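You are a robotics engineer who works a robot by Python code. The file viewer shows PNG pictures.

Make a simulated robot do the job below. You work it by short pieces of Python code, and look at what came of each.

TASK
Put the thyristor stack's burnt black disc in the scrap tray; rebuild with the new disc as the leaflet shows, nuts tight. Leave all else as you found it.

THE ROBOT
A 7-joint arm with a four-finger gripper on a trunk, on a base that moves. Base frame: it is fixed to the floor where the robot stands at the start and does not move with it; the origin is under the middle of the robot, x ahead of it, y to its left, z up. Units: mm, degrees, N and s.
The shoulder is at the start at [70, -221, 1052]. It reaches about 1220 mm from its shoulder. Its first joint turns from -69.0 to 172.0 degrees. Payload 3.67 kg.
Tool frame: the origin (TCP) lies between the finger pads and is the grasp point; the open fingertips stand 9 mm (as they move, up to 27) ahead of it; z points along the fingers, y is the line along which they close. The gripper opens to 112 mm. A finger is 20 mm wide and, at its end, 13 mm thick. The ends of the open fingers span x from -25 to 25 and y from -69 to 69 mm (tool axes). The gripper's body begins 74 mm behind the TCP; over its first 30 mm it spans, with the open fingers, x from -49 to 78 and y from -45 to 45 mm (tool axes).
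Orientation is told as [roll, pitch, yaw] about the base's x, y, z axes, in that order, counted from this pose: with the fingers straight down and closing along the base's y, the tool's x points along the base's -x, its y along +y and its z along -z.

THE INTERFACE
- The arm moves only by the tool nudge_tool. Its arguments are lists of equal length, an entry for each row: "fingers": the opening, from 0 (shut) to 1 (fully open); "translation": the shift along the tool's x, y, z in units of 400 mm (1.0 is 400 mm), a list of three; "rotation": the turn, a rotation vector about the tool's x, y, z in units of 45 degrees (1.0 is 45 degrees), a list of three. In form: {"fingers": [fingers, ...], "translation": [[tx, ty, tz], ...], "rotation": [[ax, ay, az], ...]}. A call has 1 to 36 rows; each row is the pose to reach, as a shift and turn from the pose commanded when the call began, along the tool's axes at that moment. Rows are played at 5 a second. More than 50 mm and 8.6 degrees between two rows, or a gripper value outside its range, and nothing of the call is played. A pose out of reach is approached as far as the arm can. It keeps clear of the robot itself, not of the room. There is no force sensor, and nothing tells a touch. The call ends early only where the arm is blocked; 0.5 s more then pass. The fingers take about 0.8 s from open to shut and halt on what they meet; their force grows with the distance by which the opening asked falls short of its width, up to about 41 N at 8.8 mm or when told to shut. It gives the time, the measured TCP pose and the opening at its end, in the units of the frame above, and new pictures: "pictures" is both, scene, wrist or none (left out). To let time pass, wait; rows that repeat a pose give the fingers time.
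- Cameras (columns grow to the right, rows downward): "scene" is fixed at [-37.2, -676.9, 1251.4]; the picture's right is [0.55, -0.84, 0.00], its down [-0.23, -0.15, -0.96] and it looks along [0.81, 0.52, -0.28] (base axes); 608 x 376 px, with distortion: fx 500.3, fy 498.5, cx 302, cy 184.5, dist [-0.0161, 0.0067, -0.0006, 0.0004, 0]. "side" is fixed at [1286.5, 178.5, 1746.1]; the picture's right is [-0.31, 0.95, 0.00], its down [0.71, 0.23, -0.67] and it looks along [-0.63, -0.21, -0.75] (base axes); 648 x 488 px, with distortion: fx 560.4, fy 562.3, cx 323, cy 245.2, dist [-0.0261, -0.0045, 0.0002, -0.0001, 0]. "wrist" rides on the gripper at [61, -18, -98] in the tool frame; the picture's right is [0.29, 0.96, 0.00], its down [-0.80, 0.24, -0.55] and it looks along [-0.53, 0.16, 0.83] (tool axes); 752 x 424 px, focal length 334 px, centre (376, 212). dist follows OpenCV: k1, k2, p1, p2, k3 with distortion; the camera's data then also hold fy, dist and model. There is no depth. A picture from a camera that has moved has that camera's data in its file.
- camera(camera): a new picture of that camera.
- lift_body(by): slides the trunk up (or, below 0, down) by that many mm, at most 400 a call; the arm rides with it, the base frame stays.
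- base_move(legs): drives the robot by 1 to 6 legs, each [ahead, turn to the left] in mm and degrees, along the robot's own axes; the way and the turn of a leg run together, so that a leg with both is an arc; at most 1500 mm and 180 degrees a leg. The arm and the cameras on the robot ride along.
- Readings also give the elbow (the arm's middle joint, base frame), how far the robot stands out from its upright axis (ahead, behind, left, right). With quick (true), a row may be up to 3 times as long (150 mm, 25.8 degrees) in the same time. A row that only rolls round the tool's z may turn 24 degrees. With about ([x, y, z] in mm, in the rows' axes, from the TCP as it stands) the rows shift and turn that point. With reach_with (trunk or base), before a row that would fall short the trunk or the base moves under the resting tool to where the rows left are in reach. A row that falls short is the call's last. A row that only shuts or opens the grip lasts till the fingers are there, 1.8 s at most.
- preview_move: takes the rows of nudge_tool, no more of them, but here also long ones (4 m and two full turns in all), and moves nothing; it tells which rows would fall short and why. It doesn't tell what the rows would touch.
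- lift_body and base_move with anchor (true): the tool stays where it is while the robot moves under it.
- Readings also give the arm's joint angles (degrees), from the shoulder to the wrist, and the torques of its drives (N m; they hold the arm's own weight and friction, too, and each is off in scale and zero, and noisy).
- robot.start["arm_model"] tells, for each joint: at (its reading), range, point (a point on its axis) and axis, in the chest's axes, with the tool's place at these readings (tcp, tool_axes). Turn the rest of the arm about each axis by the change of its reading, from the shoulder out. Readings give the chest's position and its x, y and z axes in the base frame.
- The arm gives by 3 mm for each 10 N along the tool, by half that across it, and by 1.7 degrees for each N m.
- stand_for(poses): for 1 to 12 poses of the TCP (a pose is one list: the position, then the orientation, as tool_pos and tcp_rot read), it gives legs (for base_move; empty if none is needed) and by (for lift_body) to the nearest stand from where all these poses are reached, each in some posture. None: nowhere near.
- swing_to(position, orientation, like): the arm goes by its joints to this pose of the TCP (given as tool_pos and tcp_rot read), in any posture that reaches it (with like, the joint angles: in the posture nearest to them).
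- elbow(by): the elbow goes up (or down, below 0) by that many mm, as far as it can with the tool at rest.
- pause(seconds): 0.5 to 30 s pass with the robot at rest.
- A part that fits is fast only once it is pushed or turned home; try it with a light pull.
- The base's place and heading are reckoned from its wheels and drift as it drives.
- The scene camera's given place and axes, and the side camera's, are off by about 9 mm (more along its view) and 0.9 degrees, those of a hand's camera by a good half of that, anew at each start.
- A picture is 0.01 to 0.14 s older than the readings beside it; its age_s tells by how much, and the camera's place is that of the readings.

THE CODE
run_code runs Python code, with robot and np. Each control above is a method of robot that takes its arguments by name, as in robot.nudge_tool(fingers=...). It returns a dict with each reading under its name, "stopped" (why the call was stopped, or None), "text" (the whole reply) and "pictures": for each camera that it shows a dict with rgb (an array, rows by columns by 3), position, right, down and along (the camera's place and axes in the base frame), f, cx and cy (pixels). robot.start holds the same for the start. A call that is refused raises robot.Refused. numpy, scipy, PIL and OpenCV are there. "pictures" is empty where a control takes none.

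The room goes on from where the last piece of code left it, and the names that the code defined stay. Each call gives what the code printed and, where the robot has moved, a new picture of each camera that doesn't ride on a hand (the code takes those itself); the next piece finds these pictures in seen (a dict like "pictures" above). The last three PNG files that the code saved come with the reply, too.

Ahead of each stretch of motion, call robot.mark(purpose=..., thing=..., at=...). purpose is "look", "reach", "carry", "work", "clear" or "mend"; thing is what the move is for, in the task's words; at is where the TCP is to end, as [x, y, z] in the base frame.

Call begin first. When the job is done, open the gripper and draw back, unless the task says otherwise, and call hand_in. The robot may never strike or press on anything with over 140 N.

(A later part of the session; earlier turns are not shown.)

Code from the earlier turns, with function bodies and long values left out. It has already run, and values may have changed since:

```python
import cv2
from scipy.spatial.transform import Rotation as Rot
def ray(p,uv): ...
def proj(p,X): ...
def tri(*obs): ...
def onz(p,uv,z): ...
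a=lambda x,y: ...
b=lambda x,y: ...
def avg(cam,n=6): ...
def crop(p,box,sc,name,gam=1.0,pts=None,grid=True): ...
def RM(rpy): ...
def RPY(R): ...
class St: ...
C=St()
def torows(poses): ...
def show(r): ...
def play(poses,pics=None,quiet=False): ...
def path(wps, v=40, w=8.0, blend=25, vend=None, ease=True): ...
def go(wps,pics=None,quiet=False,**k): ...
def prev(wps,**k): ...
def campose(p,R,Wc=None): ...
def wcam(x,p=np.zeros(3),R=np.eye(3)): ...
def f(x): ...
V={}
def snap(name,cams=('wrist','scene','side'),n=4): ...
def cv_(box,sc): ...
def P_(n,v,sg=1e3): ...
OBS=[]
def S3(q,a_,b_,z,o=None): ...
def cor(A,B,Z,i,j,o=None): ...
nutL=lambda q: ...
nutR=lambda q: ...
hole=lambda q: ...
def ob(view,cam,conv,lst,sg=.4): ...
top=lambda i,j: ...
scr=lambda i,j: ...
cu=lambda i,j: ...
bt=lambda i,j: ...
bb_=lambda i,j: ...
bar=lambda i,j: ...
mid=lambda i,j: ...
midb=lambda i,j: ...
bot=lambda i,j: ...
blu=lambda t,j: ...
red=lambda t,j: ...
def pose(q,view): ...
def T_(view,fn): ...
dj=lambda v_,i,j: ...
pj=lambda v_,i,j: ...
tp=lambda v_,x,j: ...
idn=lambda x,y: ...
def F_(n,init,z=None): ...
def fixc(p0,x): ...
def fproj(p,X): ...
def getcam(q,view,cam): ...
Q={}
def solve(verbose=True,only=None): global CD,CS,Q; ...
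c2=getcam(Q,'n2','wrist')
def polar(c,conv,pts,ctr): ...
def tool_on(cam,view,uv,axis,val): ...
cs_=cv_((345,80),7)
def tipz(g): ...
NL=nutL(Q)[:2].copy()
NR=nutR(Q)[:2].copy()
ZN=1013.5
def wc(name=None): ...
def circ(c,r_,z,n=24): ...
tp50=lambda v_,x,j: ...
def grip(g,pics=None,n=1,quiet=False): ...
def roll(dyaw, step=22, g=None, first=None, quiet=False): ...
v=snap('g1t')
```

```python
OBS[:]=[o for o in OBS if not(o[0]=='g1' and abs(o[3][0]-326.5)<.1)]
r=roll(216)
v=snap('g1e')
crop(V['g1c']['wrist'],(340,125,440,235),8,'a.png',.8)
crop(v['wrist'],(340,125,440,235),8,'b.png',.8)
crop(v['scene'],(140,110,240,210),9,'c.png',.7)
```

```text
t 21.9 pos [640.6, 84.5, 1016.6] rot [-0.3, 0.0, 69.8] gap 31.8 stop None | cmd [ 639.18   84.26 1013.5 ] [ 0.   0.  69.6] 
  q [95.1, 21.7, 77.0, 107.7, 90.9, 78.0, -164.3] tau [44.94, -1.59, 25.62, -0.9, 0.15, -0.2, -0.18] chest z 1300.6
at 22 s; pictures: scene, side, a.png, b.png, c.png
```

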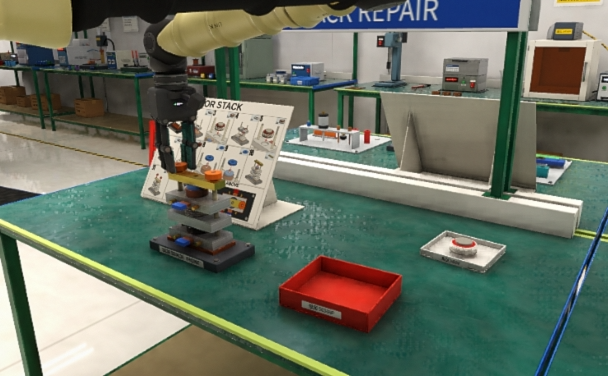

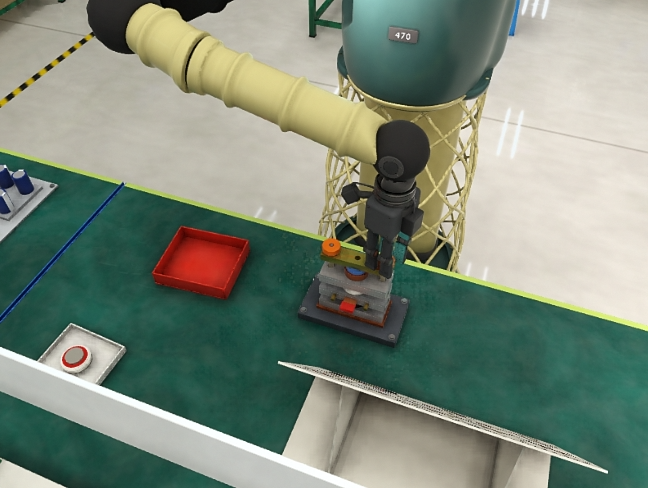

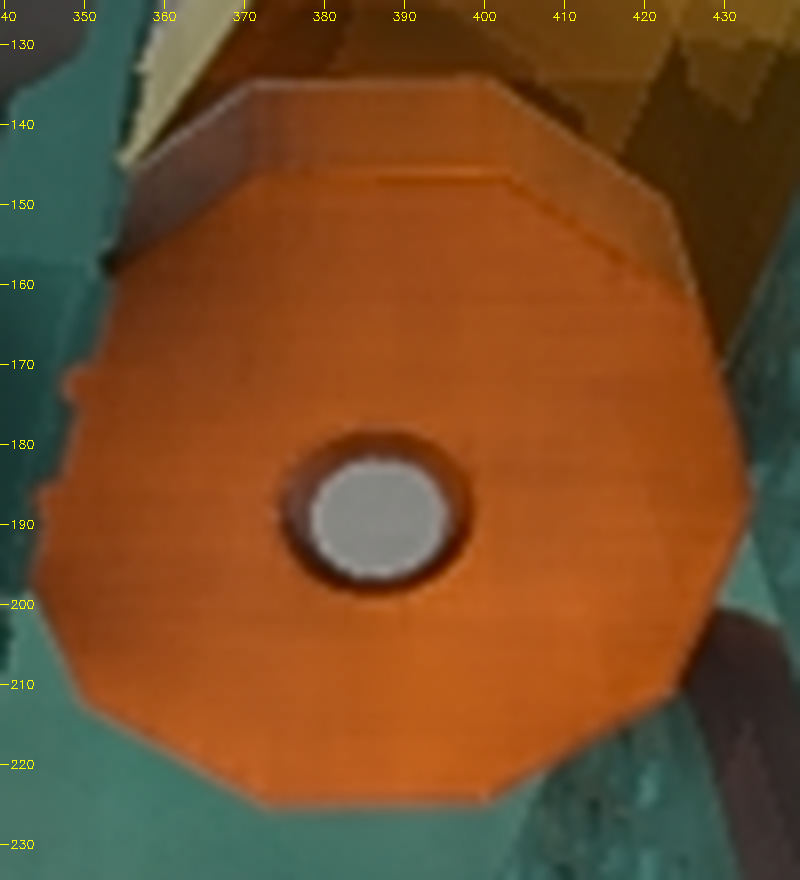

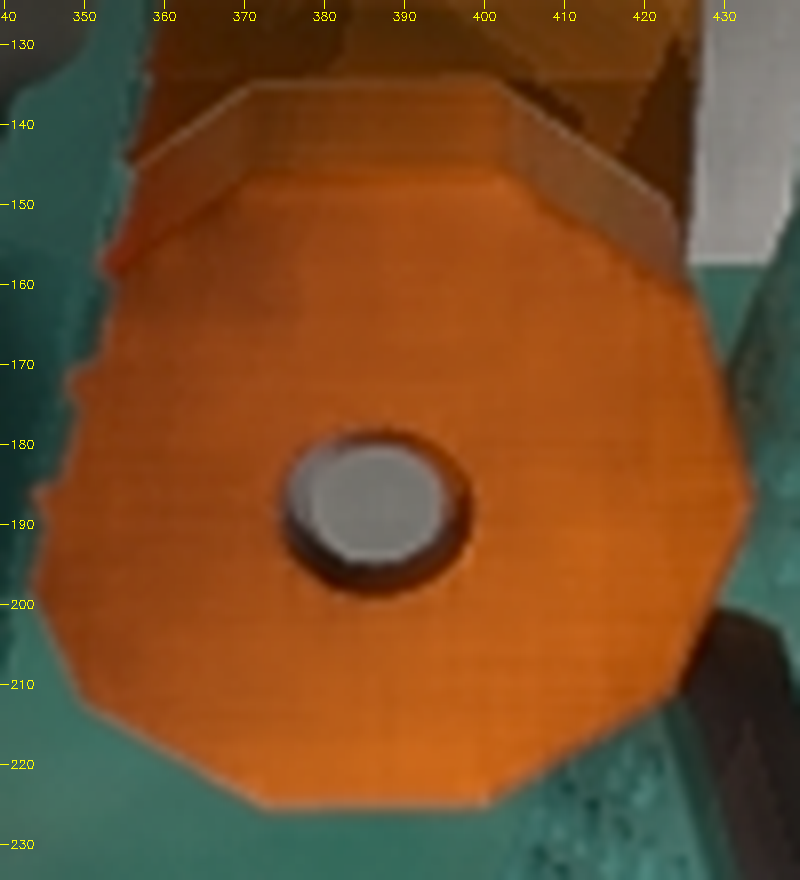

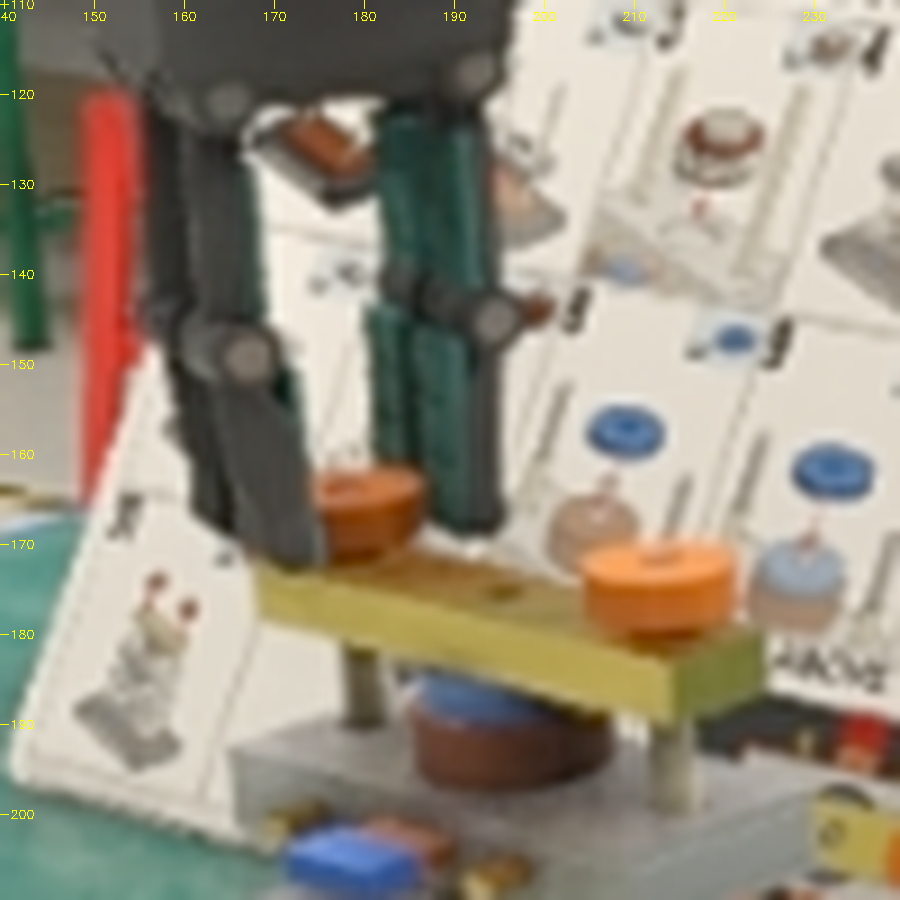

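```python
def rodpos(p,box=(365,160,410,210)):
    a_=p['rgb'][box[1]:box[3],box[0]:box[2]].astype(float);wt_=np.clip((a_[...,2]-45)/40,0,1)*(a_[...,0]<1.5*a_[...,2])
    yy,xx=np.mgrid[box[1]:box[3],box[0]:box[2]]
    return np.round([(wt_*xx).sum()/max(wt_.sum(),1e-6),(wt_*yy).sum()/max(wt_.sum(),1e-6),wt_.sum()],2)
print([rodpos(V[k]['wrist']) for k in('g1c','g1t','g1e')])
def dz(z,g=None,quiet=False,n=1): 
    return play([(np.r_[C.p[:2],zz],C.R,C.g if g is None else g) for zz in np.linspace(C.p[2],z,n+1)[1:]],quiet=quiet)
robot.mark(purpose='work',thing='left nut: light pull',at=[*NL,ZN+4.5])
r=dz(ZN+4.5)
v=snap('g1p',('wrist',));print(rodpos(v['wrist']))
crop(v['wrist'],(340,125,440,235),8,'b.png',.8)
```

```text
[array([386.79, 189.4 , 192.55]), array([386.72, 188.9 , 116.35]), array([385.89, 187.44, 199.4 ])]
t 22.3 pos [640.6, 84.5, 1016.6] rot [-0.3, 0.0, 69.8] gap 31.8 stop None | cmd [ 639.18   84.26 1018.  ] [ 0.   0.  69.6] 
  q [95.2, 21.7, 77.0, 107.8, 90.9, 78.0, -164.2] tau [52.48, -2.08, 33.16, -1.18, 0.17, -0.15, -0.32] chest z 1300.6
[385.84 187.39 202.68]
at 22 s; pictures: scene, side, b.png
```

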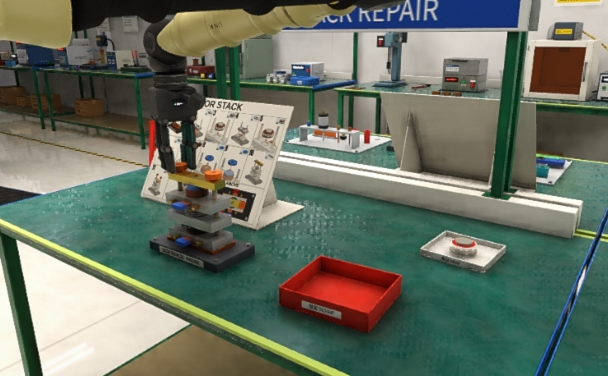

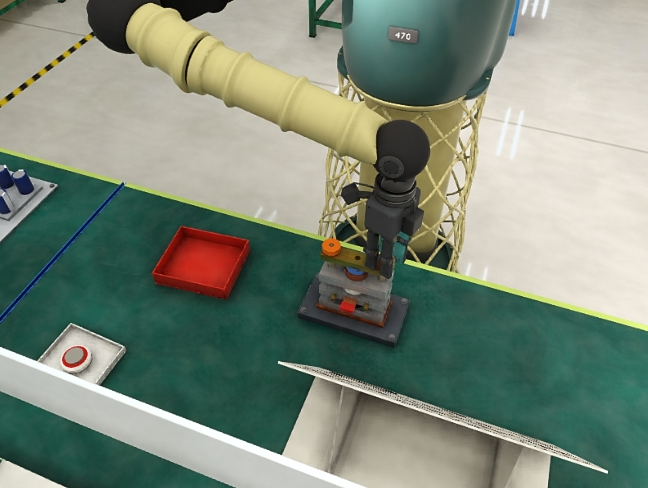

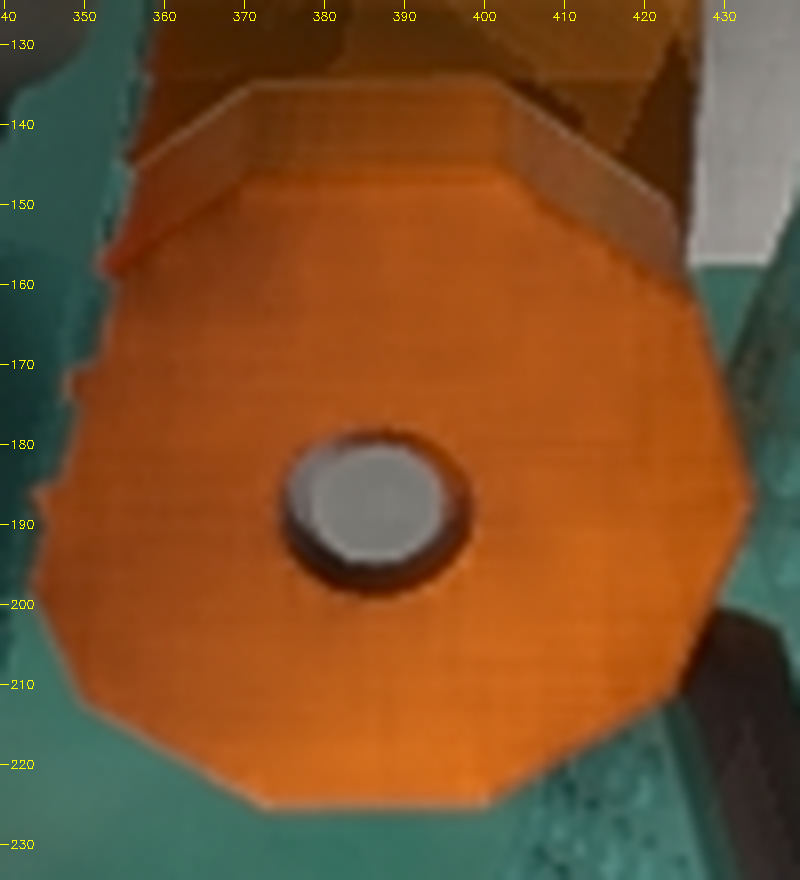

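```python
def unscrew(zg,name,back=324,pull=3.3):
    dz(zg,g=47,quiet=True)
    roll(-back,step=23.5,quiet=True)
    grip(0,quiet=True)
    dz(zg+pull,quiet=True)
    r=roll(324)
    v=snap(name,('wrist','scene'));print(rodpos(v['wrist']));return v
robot.mark(purpose='work',thing='left nut: unscrew',at=[*NL,ZN+4.6])
v=unscrew(ZN+1.35,'g2e')
crop(v['wrist'],(340,125,440,235),8,'b.png',.8)
crop(v['scene'],(140,110,240,210),9,'c.png',.7)
```

```text
t 30.9 pos [640.4, 85.1, 1017.8] rot [-0.1, 0.1, 69.8] gap 29.8 stop None | cmd [ 639.18   84.26 1018.15] [ 0.   0.  69.6] 
  q [94.8, 21.7, 77.5, 107.6, 91.0, 78.5, -164.4] tau [51.55, -2.79, 32.94, -2.17, -0.59, -0.94, -0.19] chest z 1302.0
[384.22 186.54  77.28]
at 31 s; pictures: scene, side, b.png, c.png
```

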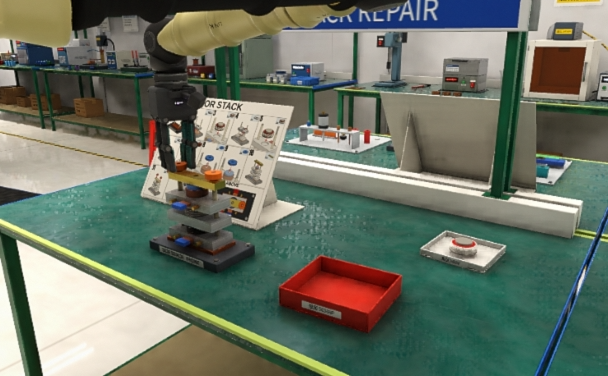

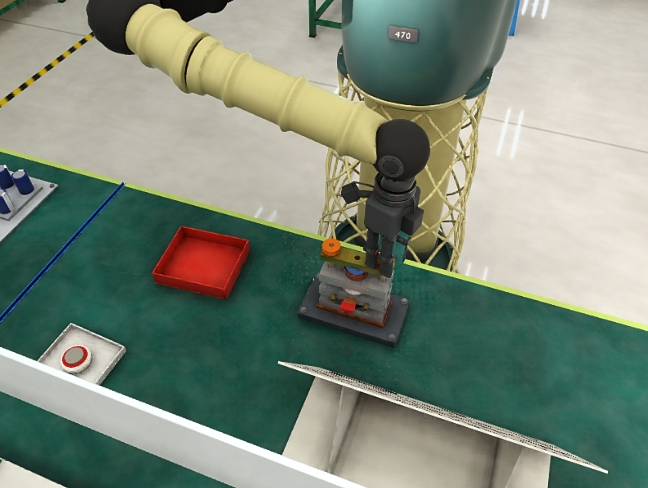

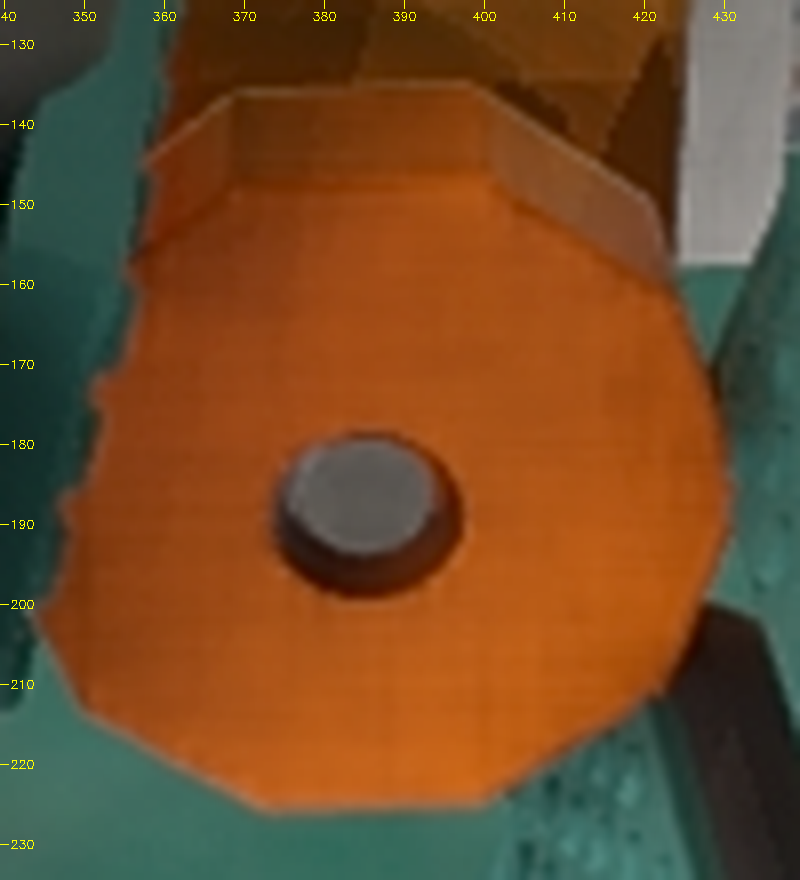

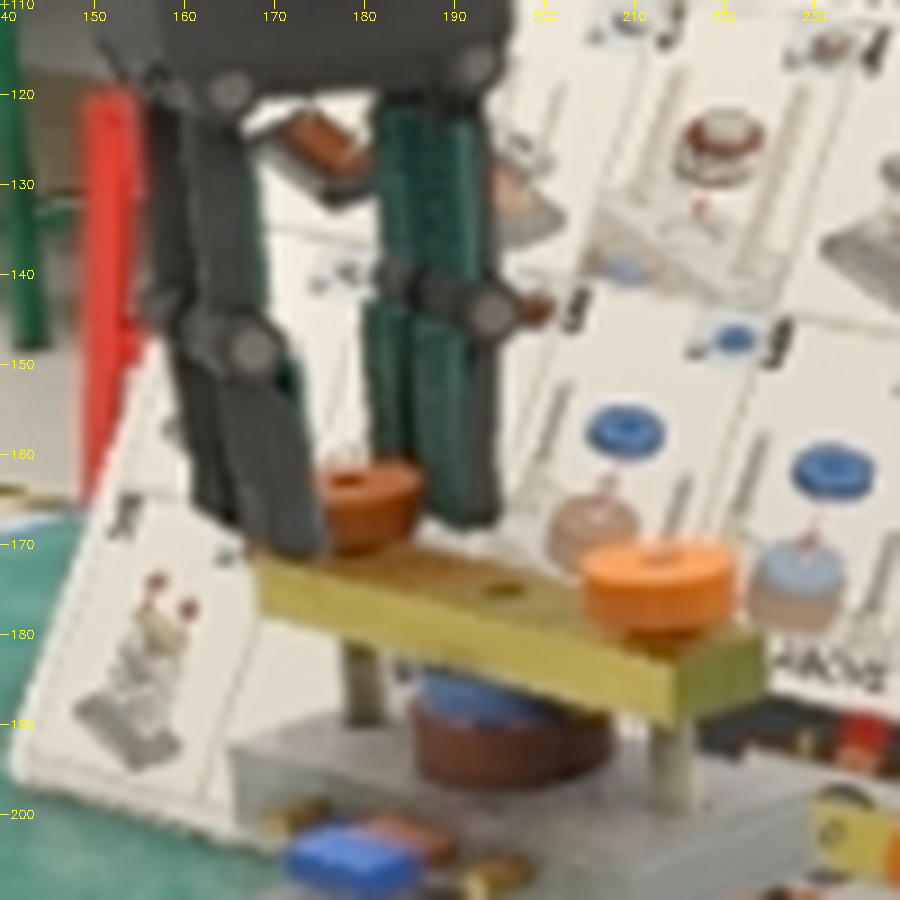

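```python
v=unscrew(ZN+2.7,'g3e')
crop(v['wrist'],(340,125,440,235),8,'b.png',.8)
crop(v['scene'],(140,110,240,210),9,'c.png',.7)
```

```text
t 39.2 pos [640.5, 84.3, 1018.7] rot [-0.1, -0.2, 69.8] gap 29.9 stop None | cmd [ 639.18   84.26 1019.5 ] [ 0.   0.  69.6] 
  q [94.8, 21.9, 77.7, 107.8, 91.0, 78.5, -164.5] tau [51.96, -1.37, 33.16, -2.47, -0.46, -1.12, -0.23] chest z 1300.8
[377.02 185.46   1.15]
at 39 s; pictures: scene, side, b.png, c.png
```

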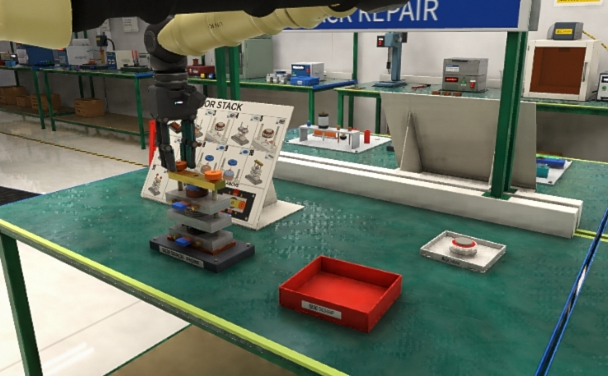

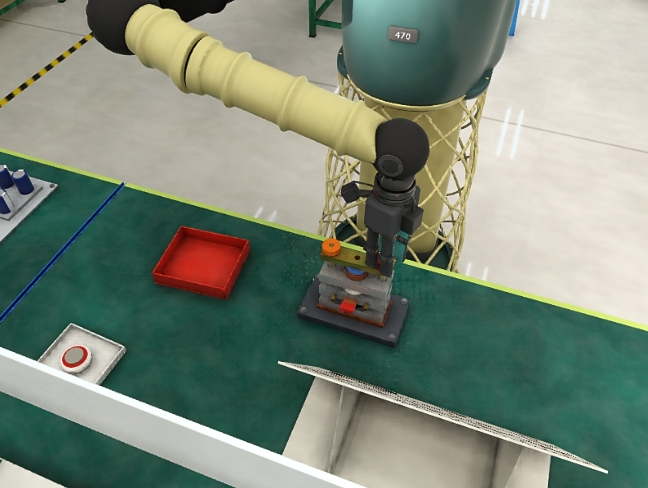

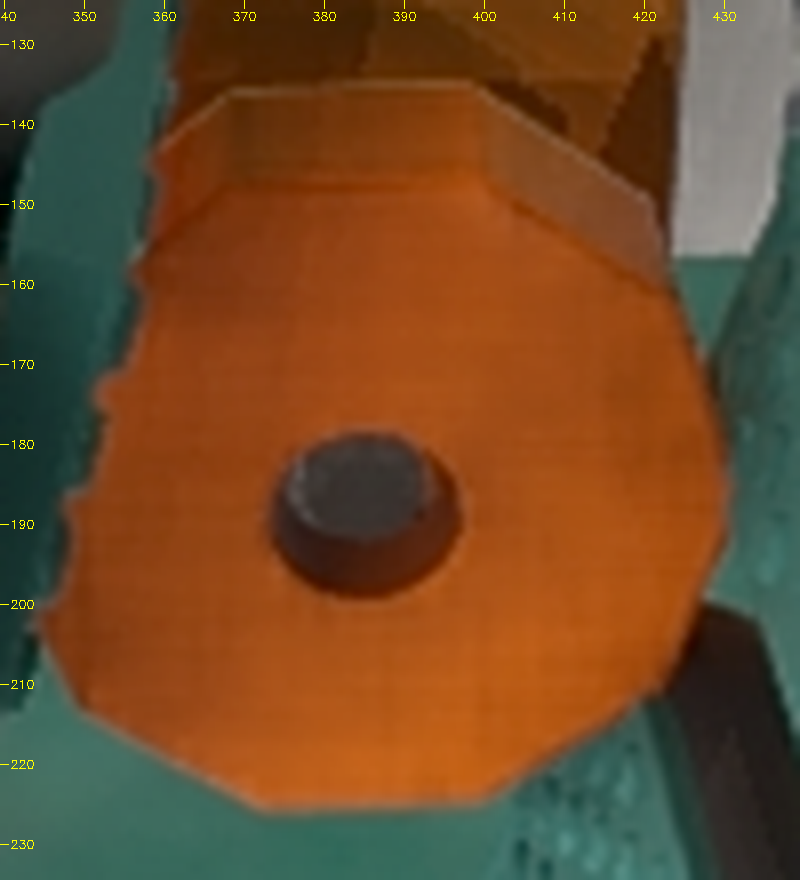

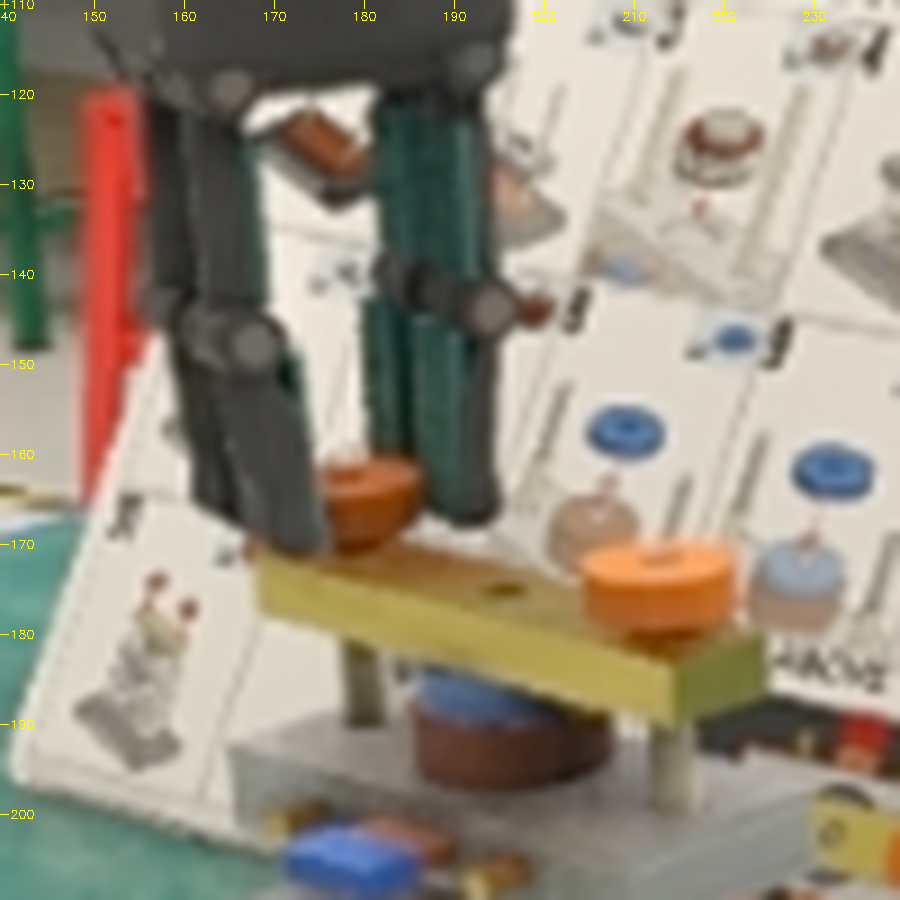

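```python
def shift(pa,pb,box):
    A=cv2.cvtColor(pa['rgb'],cv2.COLOR_RGB2GRAY).astype(np.float32);B=cv2.cvtColor(pb['rgb'],cv2.COLOR_RGB2GRAY).astype(np.float32)
    t=A[box[1]:box[3],box[0]:box[2]];m=8
    cc=cv2.matchTemplate(B[box[1]-m:box[3]+m,box[0]-m:box[2]+m],t,cv2.TM_CCOEFF_NORMED);j,i=np.unravel_index(cc.argmax(),cc.shape)
    M=np.array([[1,0,box[0]+i-m],[0,1,box[1]+j-m]],np.float32)
    try: _,M=cv2.findTransformECC(t,B,M,cv2.MOTION_TRANSLATION,(3,50,1e-5),None,1)
    except Exception as e: pass
    return M[:,2]-box[:2]
BX=(156,60,184,124)
for a_,b_ in(('g1e','g2e'),('g2e','g3e')): print(shift(V[a_]['scene'],V[b_]['scene'],BX)*2.05)
last='g3e'
for k in range(3,6):
    v=unscrew(ZN+1.35*k,'g%de'%(k+1));d=-shift(V[last]['scene'],v['scene'],BX)[1]*2.05;last='g%de'%(k+1);print('stroke',k+1,'rise',d)
    if d>2.1 or d<.6 or C.r['stopped']: break
crop(v['wrist'],(340,125,440,235),8,'b.png',.8)
crop(v['scene'],(140,110,240,210),9,'c.png',.7)
```

```text
[-0.15 -1.77]
[ 0.24 -0.76]
t 48.3 pos [640.3, 84.8, 1020.7] rot [0.2, 0.0, 69.9] gap 30.4 stop None | cmd [ 639.18   84.26 1020.85] [ 0.   0.  69.6] 
  q [94.9, 21.9, 77.9, 107.7, 91.3, 78.8, -164.5] tau [52.22, -2.49, 33.32, -2.96, -0.55, -1.27, -0.19] chest z 1298.4
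[0. 0. 0.]
stroke 4 rise 1.2095081329345703
t 56.8 pos [641.7, 84.7, 1024.0] rot [0.1, -0.2, 69.6] gap 31.6 stop None | cmd [ 639.18   84.26 1022.2 ] [ 0.   0.  69.6] 
  q [94.3, 22.0, 78.5, 107.7, 90.8, 79.1, -164.4] tau [47.85, -0.72, 28.48, -2.91, -0.4, -0.28, -0.25] chest z 1303.9
[0. 0. 0.]
stroke 5 rise 3.4745616912841792
at 57 s; pictures: scene, side, b.png, c.png
```

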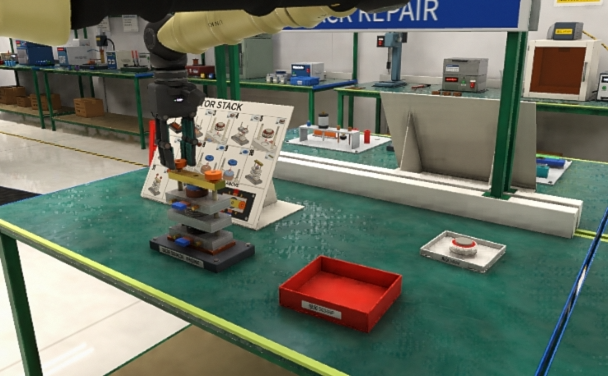

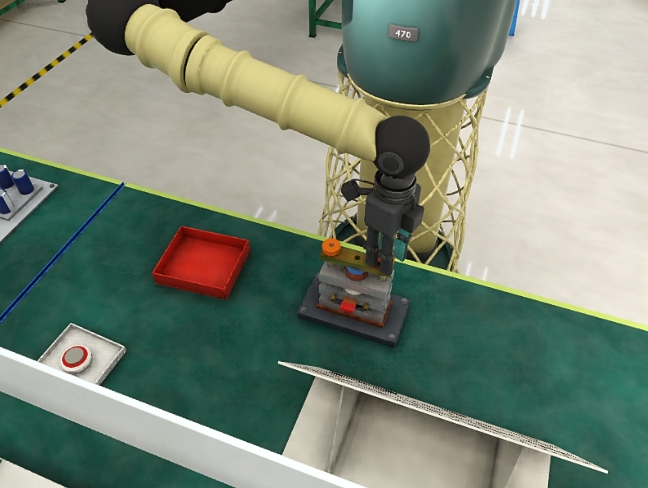

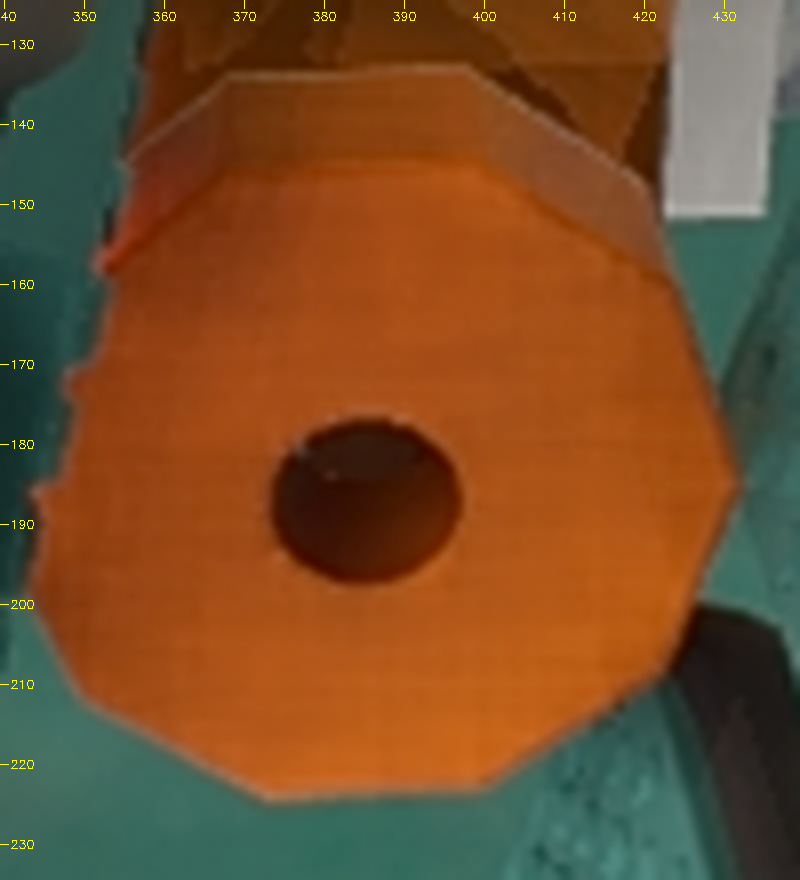

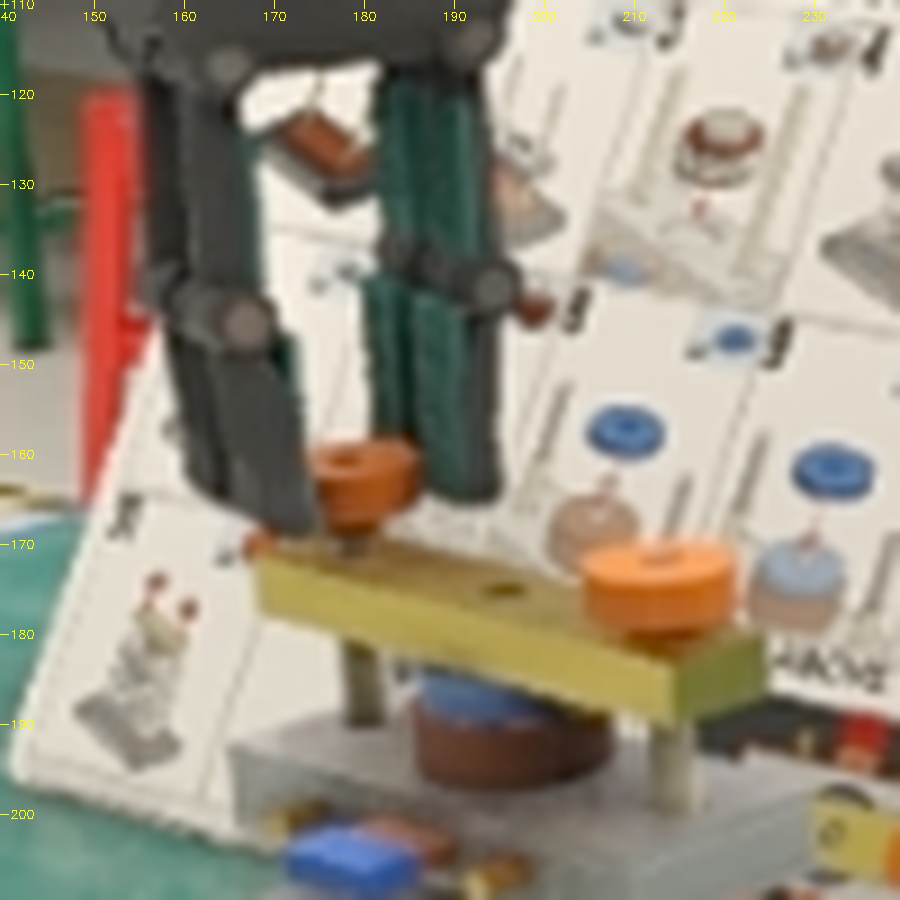

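```python
PNL=np.array([555.,200]);YNL=69.6-144
robot.mark(purpose='carry',thing='left nut',at=[*PNL,853.3])
r=go([([*NL,1036],[0,0,69.6],0),([*NL+[-8,10],1052],[0,0,62],0),([570,185,1030],[0,0,-2],0),([*PNL,875],[0,0,YNL],0),([*PNL,858],[0,0,YNL],0)],blend=30)
v=snap('pnl')
crop(v['wrist'],(220,60,560,330),3,'a.png',.8)
u=proj(CS,[*PNL,830])[0].astype(int);crop(v['scene'],(u[0]-45,u[1]-60,u[0]+45,u[1]+25),9,'b.png',.7,pts=proj(CS,circ(PNL,9,821.4,12)))
```

```text
t 61.5 pos [556.9, 200.4, 859.6] rot [0.3, -0.1, -74.4] gap 31.6 stop None | cmd [555. 200. 858.] [  0.    0.  -74.4] 
  q [83.5, 7.6, 71.1, 103.0, 78.6, 72.5, -7.5] tau [46.4, -2.69, 26.9, 1.84, -0.37, -0.46, -0.28] chest z 1302.5
at 61 s; pictures: scene, side, a.png, b.png
```

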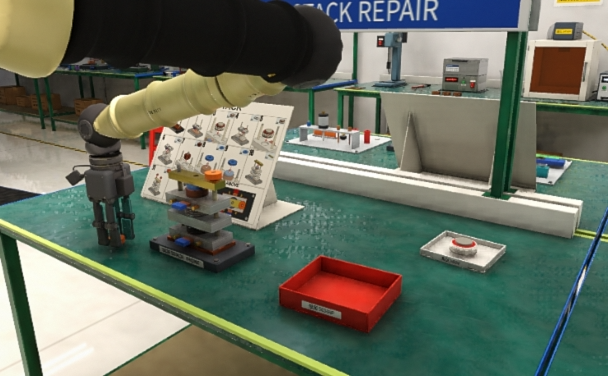

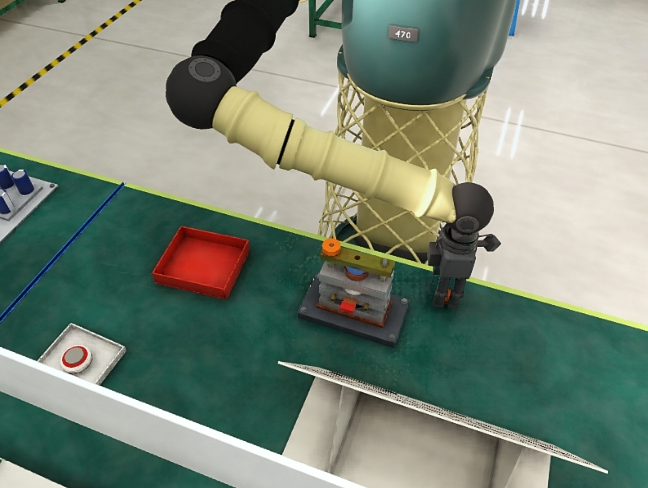

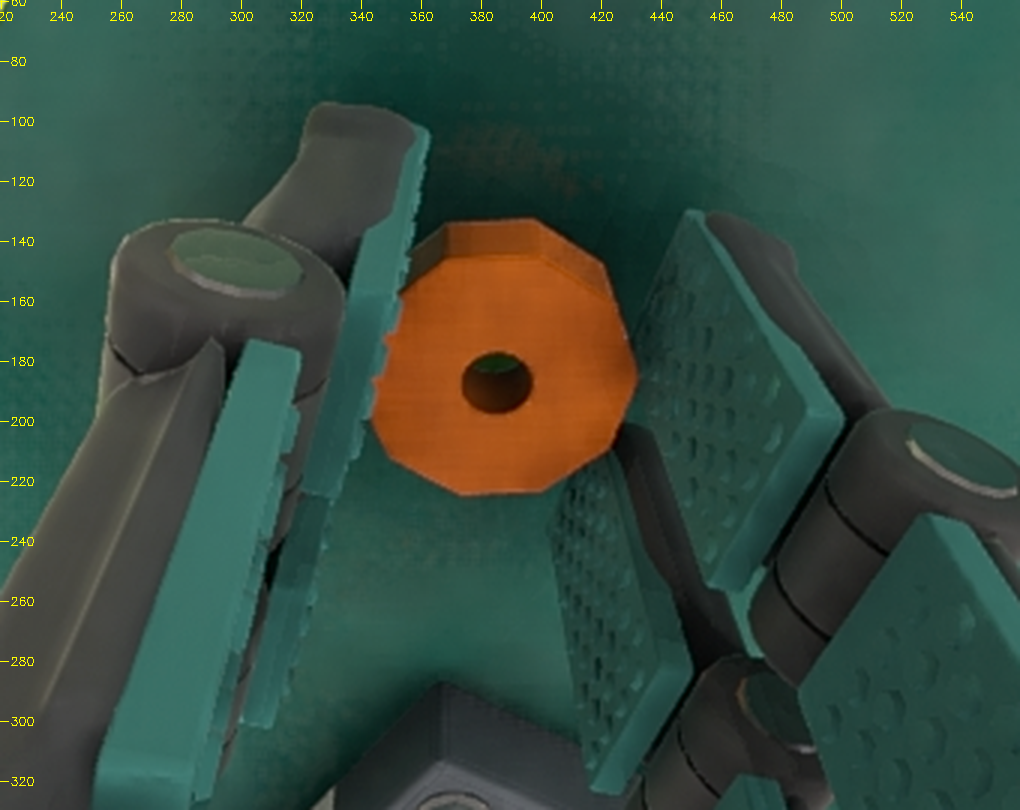

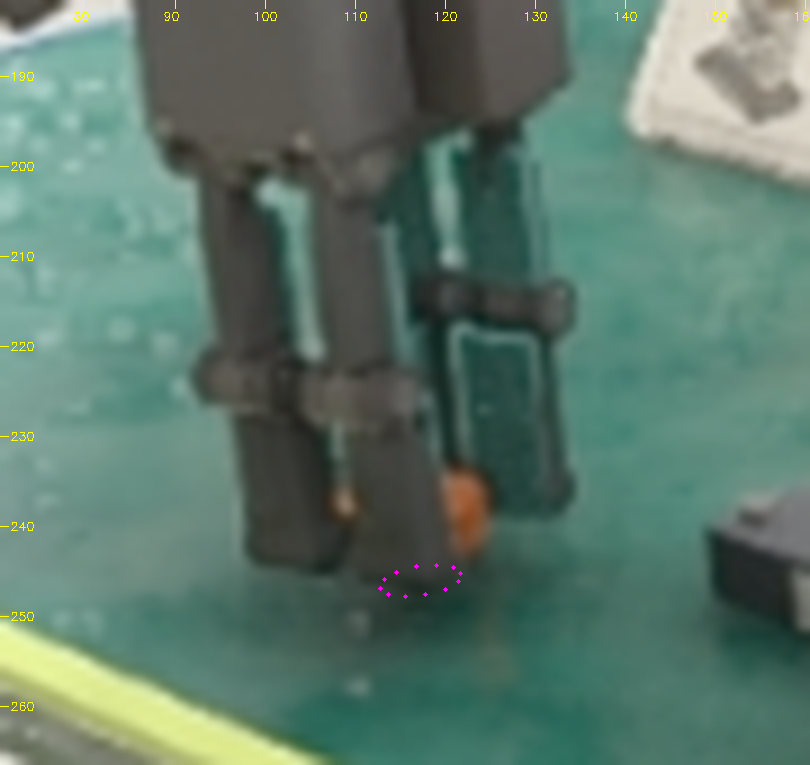

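```python
print(C.r['elbow'])
r=dz(852.6,n=2)
v=snap('pnl2',('wrist','scene'));print(shift(V['pnl']['scene'],v['scene'],(92,175,128,205))*2.1)
crop(v['wrist'],(220,60,560,330),3,'a.png',.8)
```

```text
[585.1, -257.2, 1233.8]
t 62.1 pos [557.4, 198.4, 853.2] rot [0.3, -0.1, -74.3] gap 31.6 stop None | cmd [555.  200.  852.6] [  0.    0.  -74.4] 
  q [83.2, 7.5, 70.8, 102.8, 78.3, 72.2, -7.5] tau [46.26, -2.42, 27.44, 1.1, -0.46, -0.39, -0.19] chest z 1302.6
[0.17 4.93]
at 62 s; pictures: scene, side, a.png
```

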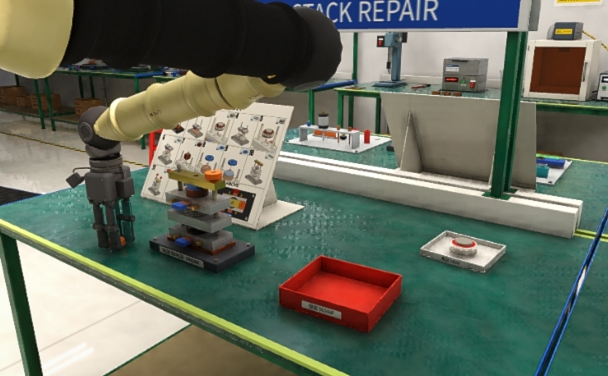

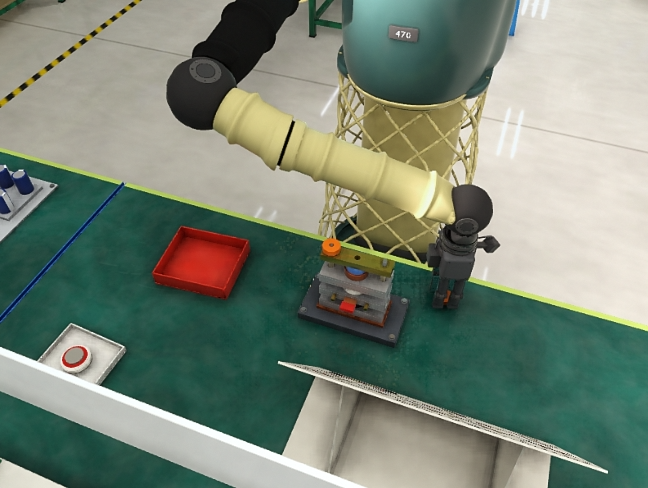

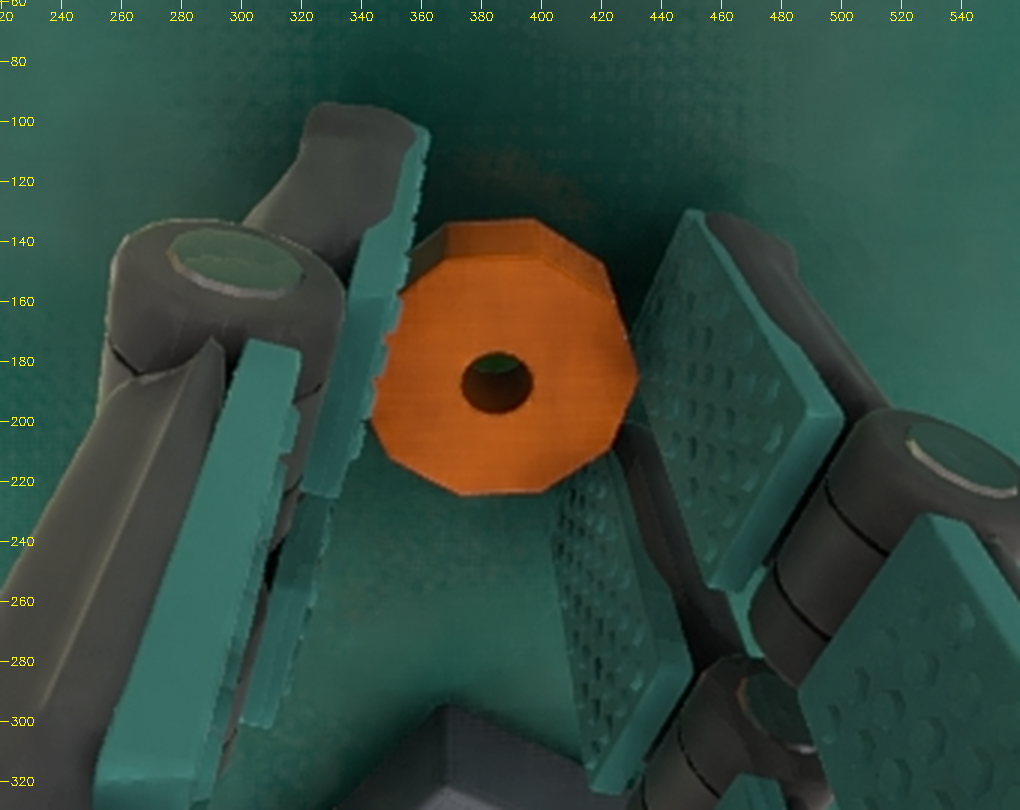

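```python
r=dz(851.4)
robot.mark(purpose='clear',thing='left nut',at=[*PNL,851.4])
r=grip(50)
v=snap('pnl3',('wrist',));print(shift(V['pnl2']['wrist'],v['wrist'],(368,170,402,204)))
crop(v['wrist'],(220,60,560,330),3,'a.png',.8)
# right nut: corners at 33 deg mod 36, as on the left
NR=nutR(Q)[:2].copy();NL=nutL(Q)[:2].copy()
robot.mark(purpose='reach',thing='right nut',at=[*NR,ZN])
r=go([([*PNL,900],[0,0,YNL-5],50),([565,185,1060],[0,0,-130],50),([*NR,1062],[0,0,-245],50),([*NR,ZN],[0,0,-254.4],50)],blend=35)
v=snap('h1')
crop(v['wrist'],(220,60,560,330),4,'b.png',.8,pts=proj(wc(),np.r_[circ(NR,17.4,998.5),[[*NR,998.5]],[[*NL,999]]]))
```

```text
t 62.6 pos [556.6, 201.0, 853.7] rot [0.3, -0.1, -74.3] gap 31.6 stop None | cmd [555.  200.  851.4] [  0.    0.  -74.4] 
  q [83.2, 7.4, 70.8, 102.8, 78.3, 72.2, -7.4] tau [46.89, -2.15, 27.09, 2.05, -0.41, -0.07, -0.27] chest z 1302.6
t 63.1 pos [556.8, 200.9, 853.5] rot [0.3, -0.1, -74.3] gap 49.6 stop None | cmd [555.  200.  851.4] [  0.    0.  -74.4] 
  q [83.2, 7.4, 70.8, 102.7, 78.3, 72.1, -7.5] tau [44.96, -2.26, 27.26, 1.59, -0.48, -0.33, -0.28] chest z 1302.6
[-0.31 -0.36]
t 68.7 pos [635.3, -16.0, 1013.8] rot [-0.1, 0.3, 105.6] gap 49.6 stop None | cmd [ 634.44  -15.95 1013.5 ] [  0.    0.  105.6] 
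  q [93.7, 33.1, 77.9, 114.3, 88.4, 79.7, 155.4] tau [45.9, -1.8, 27.79, -2.13, -0.42, -0.24, -0.29] chest z 1301.4
at 69 s; pictures: scene, side, a.png, b.png
```

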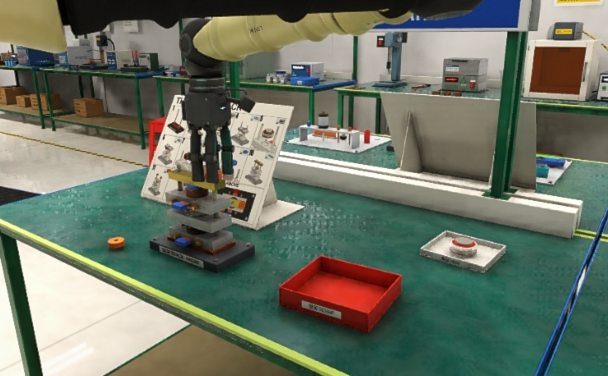

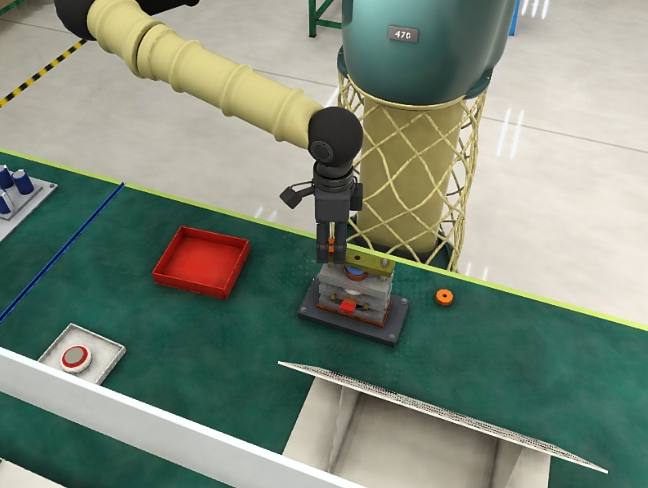

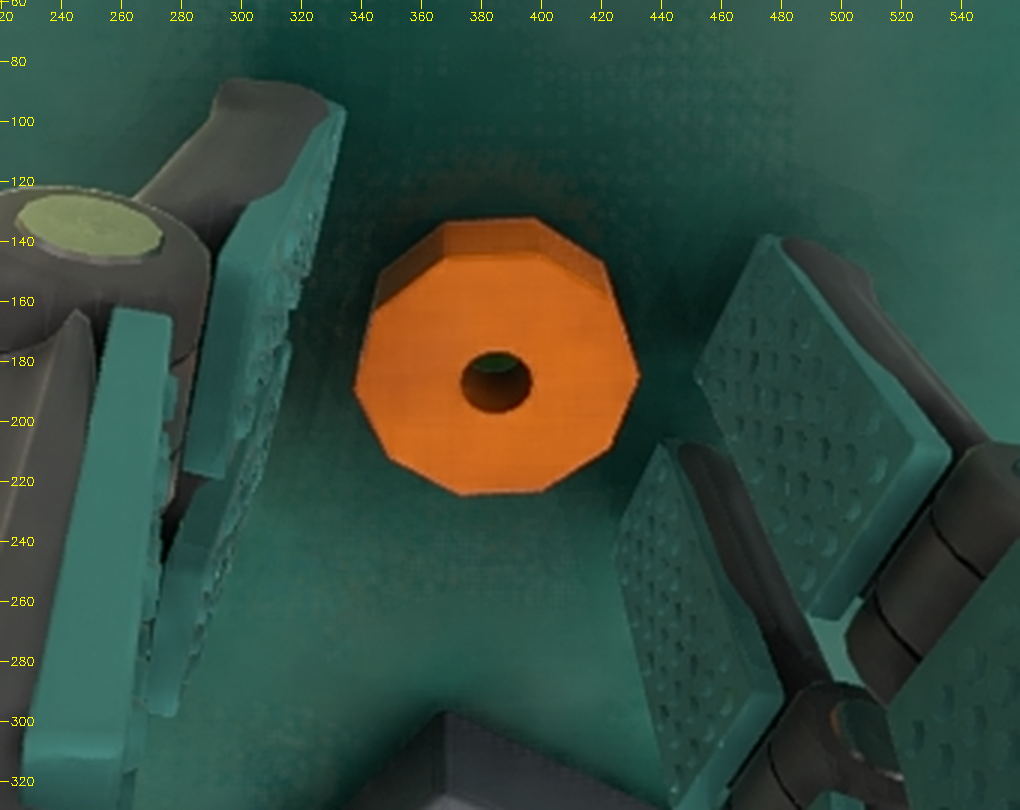

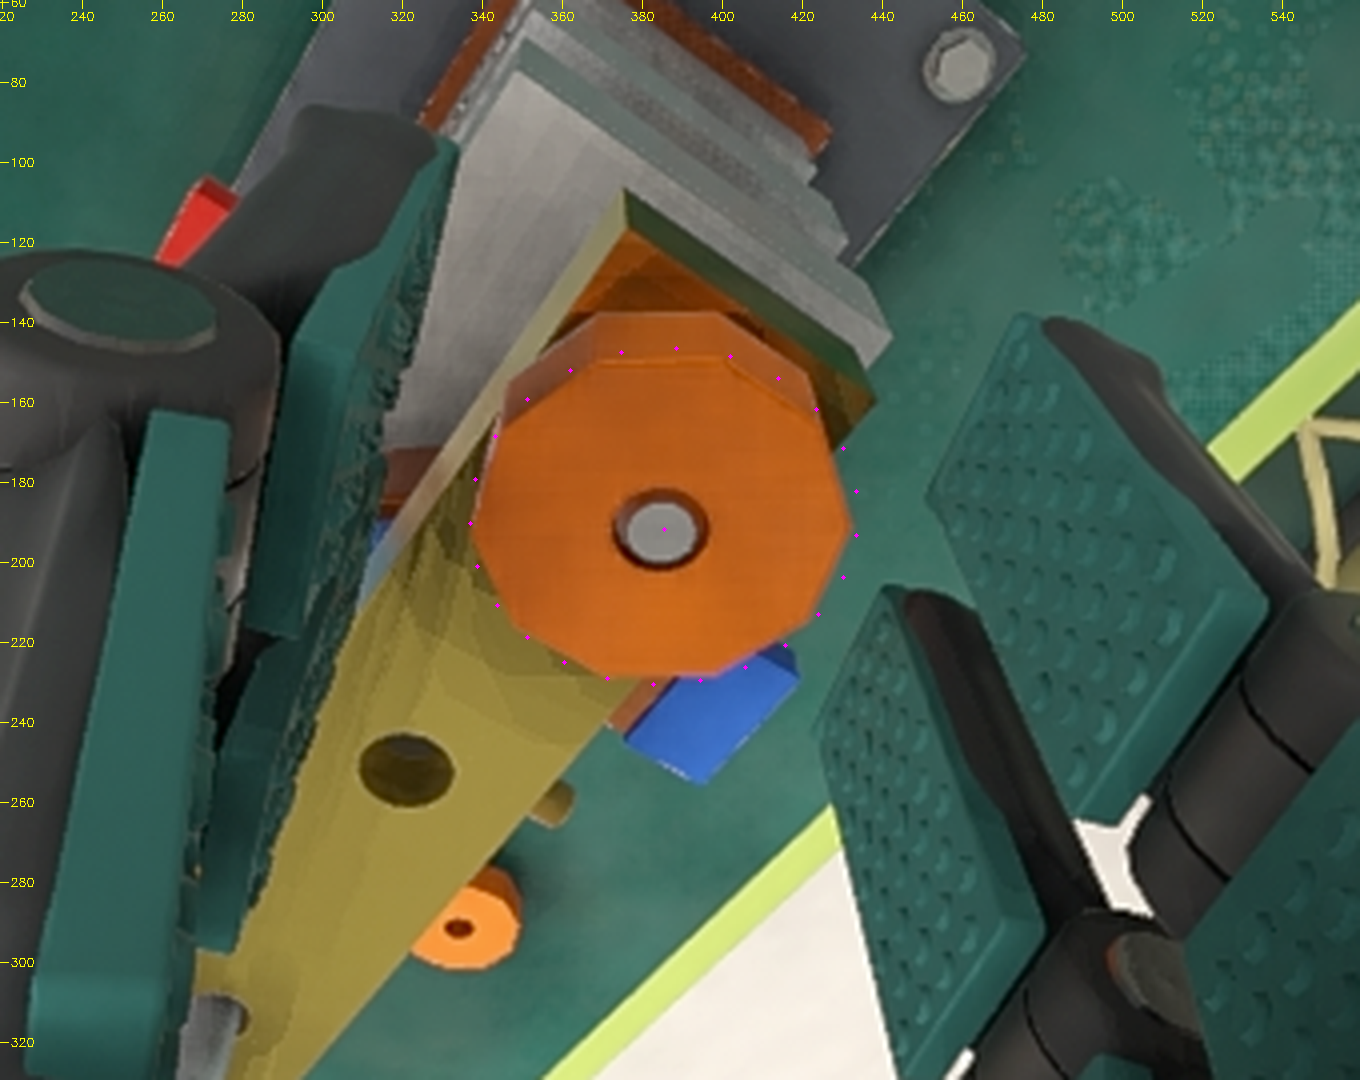

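```python
robot.mark(purpose='work',thing='right nut: unscrew',at=[*NR,ZN+9])
grip(0,quiet=True);dz(ZN+3.3,quiet=True);r=roll(324)
v=snap('h1e',('wrist','scene'));last='h1e';BX=(190,60,218,128)
for k in range(1,6):
    v=unscrew(ZN+1.35*k,'h%de'%(k+1));d=-shift(V[last]['scene'],v['scene'],BX)[1]*1.95;last='h%de'%(k+1);print('stroke',k+1,'rise',d)
    if d>2.3 or d<.5 or C.r['stopped']: break
crop(v['wrist'],(340,125,440,235),8,'b.png',.8)
crop(v['scene'],(150,110,250,210),9,'c.png',.7)
```

```text
t 73.4 pos [635.7, -15.4, 1015.4] rot [-0.2, 0.0, 69.9] gap 31.5 stop None | cmd [ 634.44  -15.95 1016.8 ] [ 0.   0.  69.6] 
  q [95.1, 32.9, 76.8, 114.3, 89.3, 78.8, -168.8] tau [48.07, -1.79, 30.39, -0.48, -0.02, -0.09, -0.2] chest z 1299.1
t 81.9 pos [635.4, -16.4, 1017.1] rot [0.0, -0.1, 69.7] gap 30.6 stop None | cmd [ 634.44  -15.95 1018.15] [ 0.   0.  69.6] 
  q [94.3, 33.0, 77.4, 114.2, 89.0, 79.1, -168.8] tau [48.51, -2.11, 32.01, -1.39, -0.34, -1.16, -0.28] chest z 1304.3
[386.39 187.24  71.45]
stroke 2 rise 1.6617444992065429
t 91.0 pos [636.2, -16.3, 1018.0] rot [-0.2, 0.1, 69.9] gap 30.0 stop None | cmd [ 634.44  -15.95 1019.5 ] [ 0.   0.  69.6] 
  q [94.4, 33.0, 77.6, 114.3, 89.0, 79.5, -168.9] tau [49.9, -4.29, 34.34, 0.22, 0.32, -1.48, -0.18] chest z 1302.6
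[392.71 185.43   3.05]
stroke 3 rise 1.4405336380004883
t 99.9 pos [636.1, -16.3, 1020.1] rot [0.2, -0.1, 69.6] gap 29.9 stop None | cmd [ 634.44  -15.95 1020.85] [ 0.   0.  69.6] 
  q [94.9, 33.2, 77.8, 114.3, 89.9, 79.4, -168.9] tau [46.78, -3.63, 29.37, -2.0, -0.31, -0.54, -0.16] chest z 1299.1
[393.   183.15   1.87]
stroke 4 rise 2.238277816772461
t 108.5 pos [635.7, -15.7, 1022.9] rot [0.1, 0.0, 69.6] gap 31.6 stop None | cmd [ 634.44  -15.95 1022.2 ] [ 0.   0.  69.6] 
  q [94.1, 33.2, 78.5, 114.3, 89.3, 80.0, -168.7] tau [44.64, -2.13, 27.64, -1.77, -0.47, -0.13, -0.15] chest z 1301.9
[391.   180.     0.82]
stroke 5 rise 3.3150163650512696
at 108 s; pictures: scene, side, b.png, c.png
```

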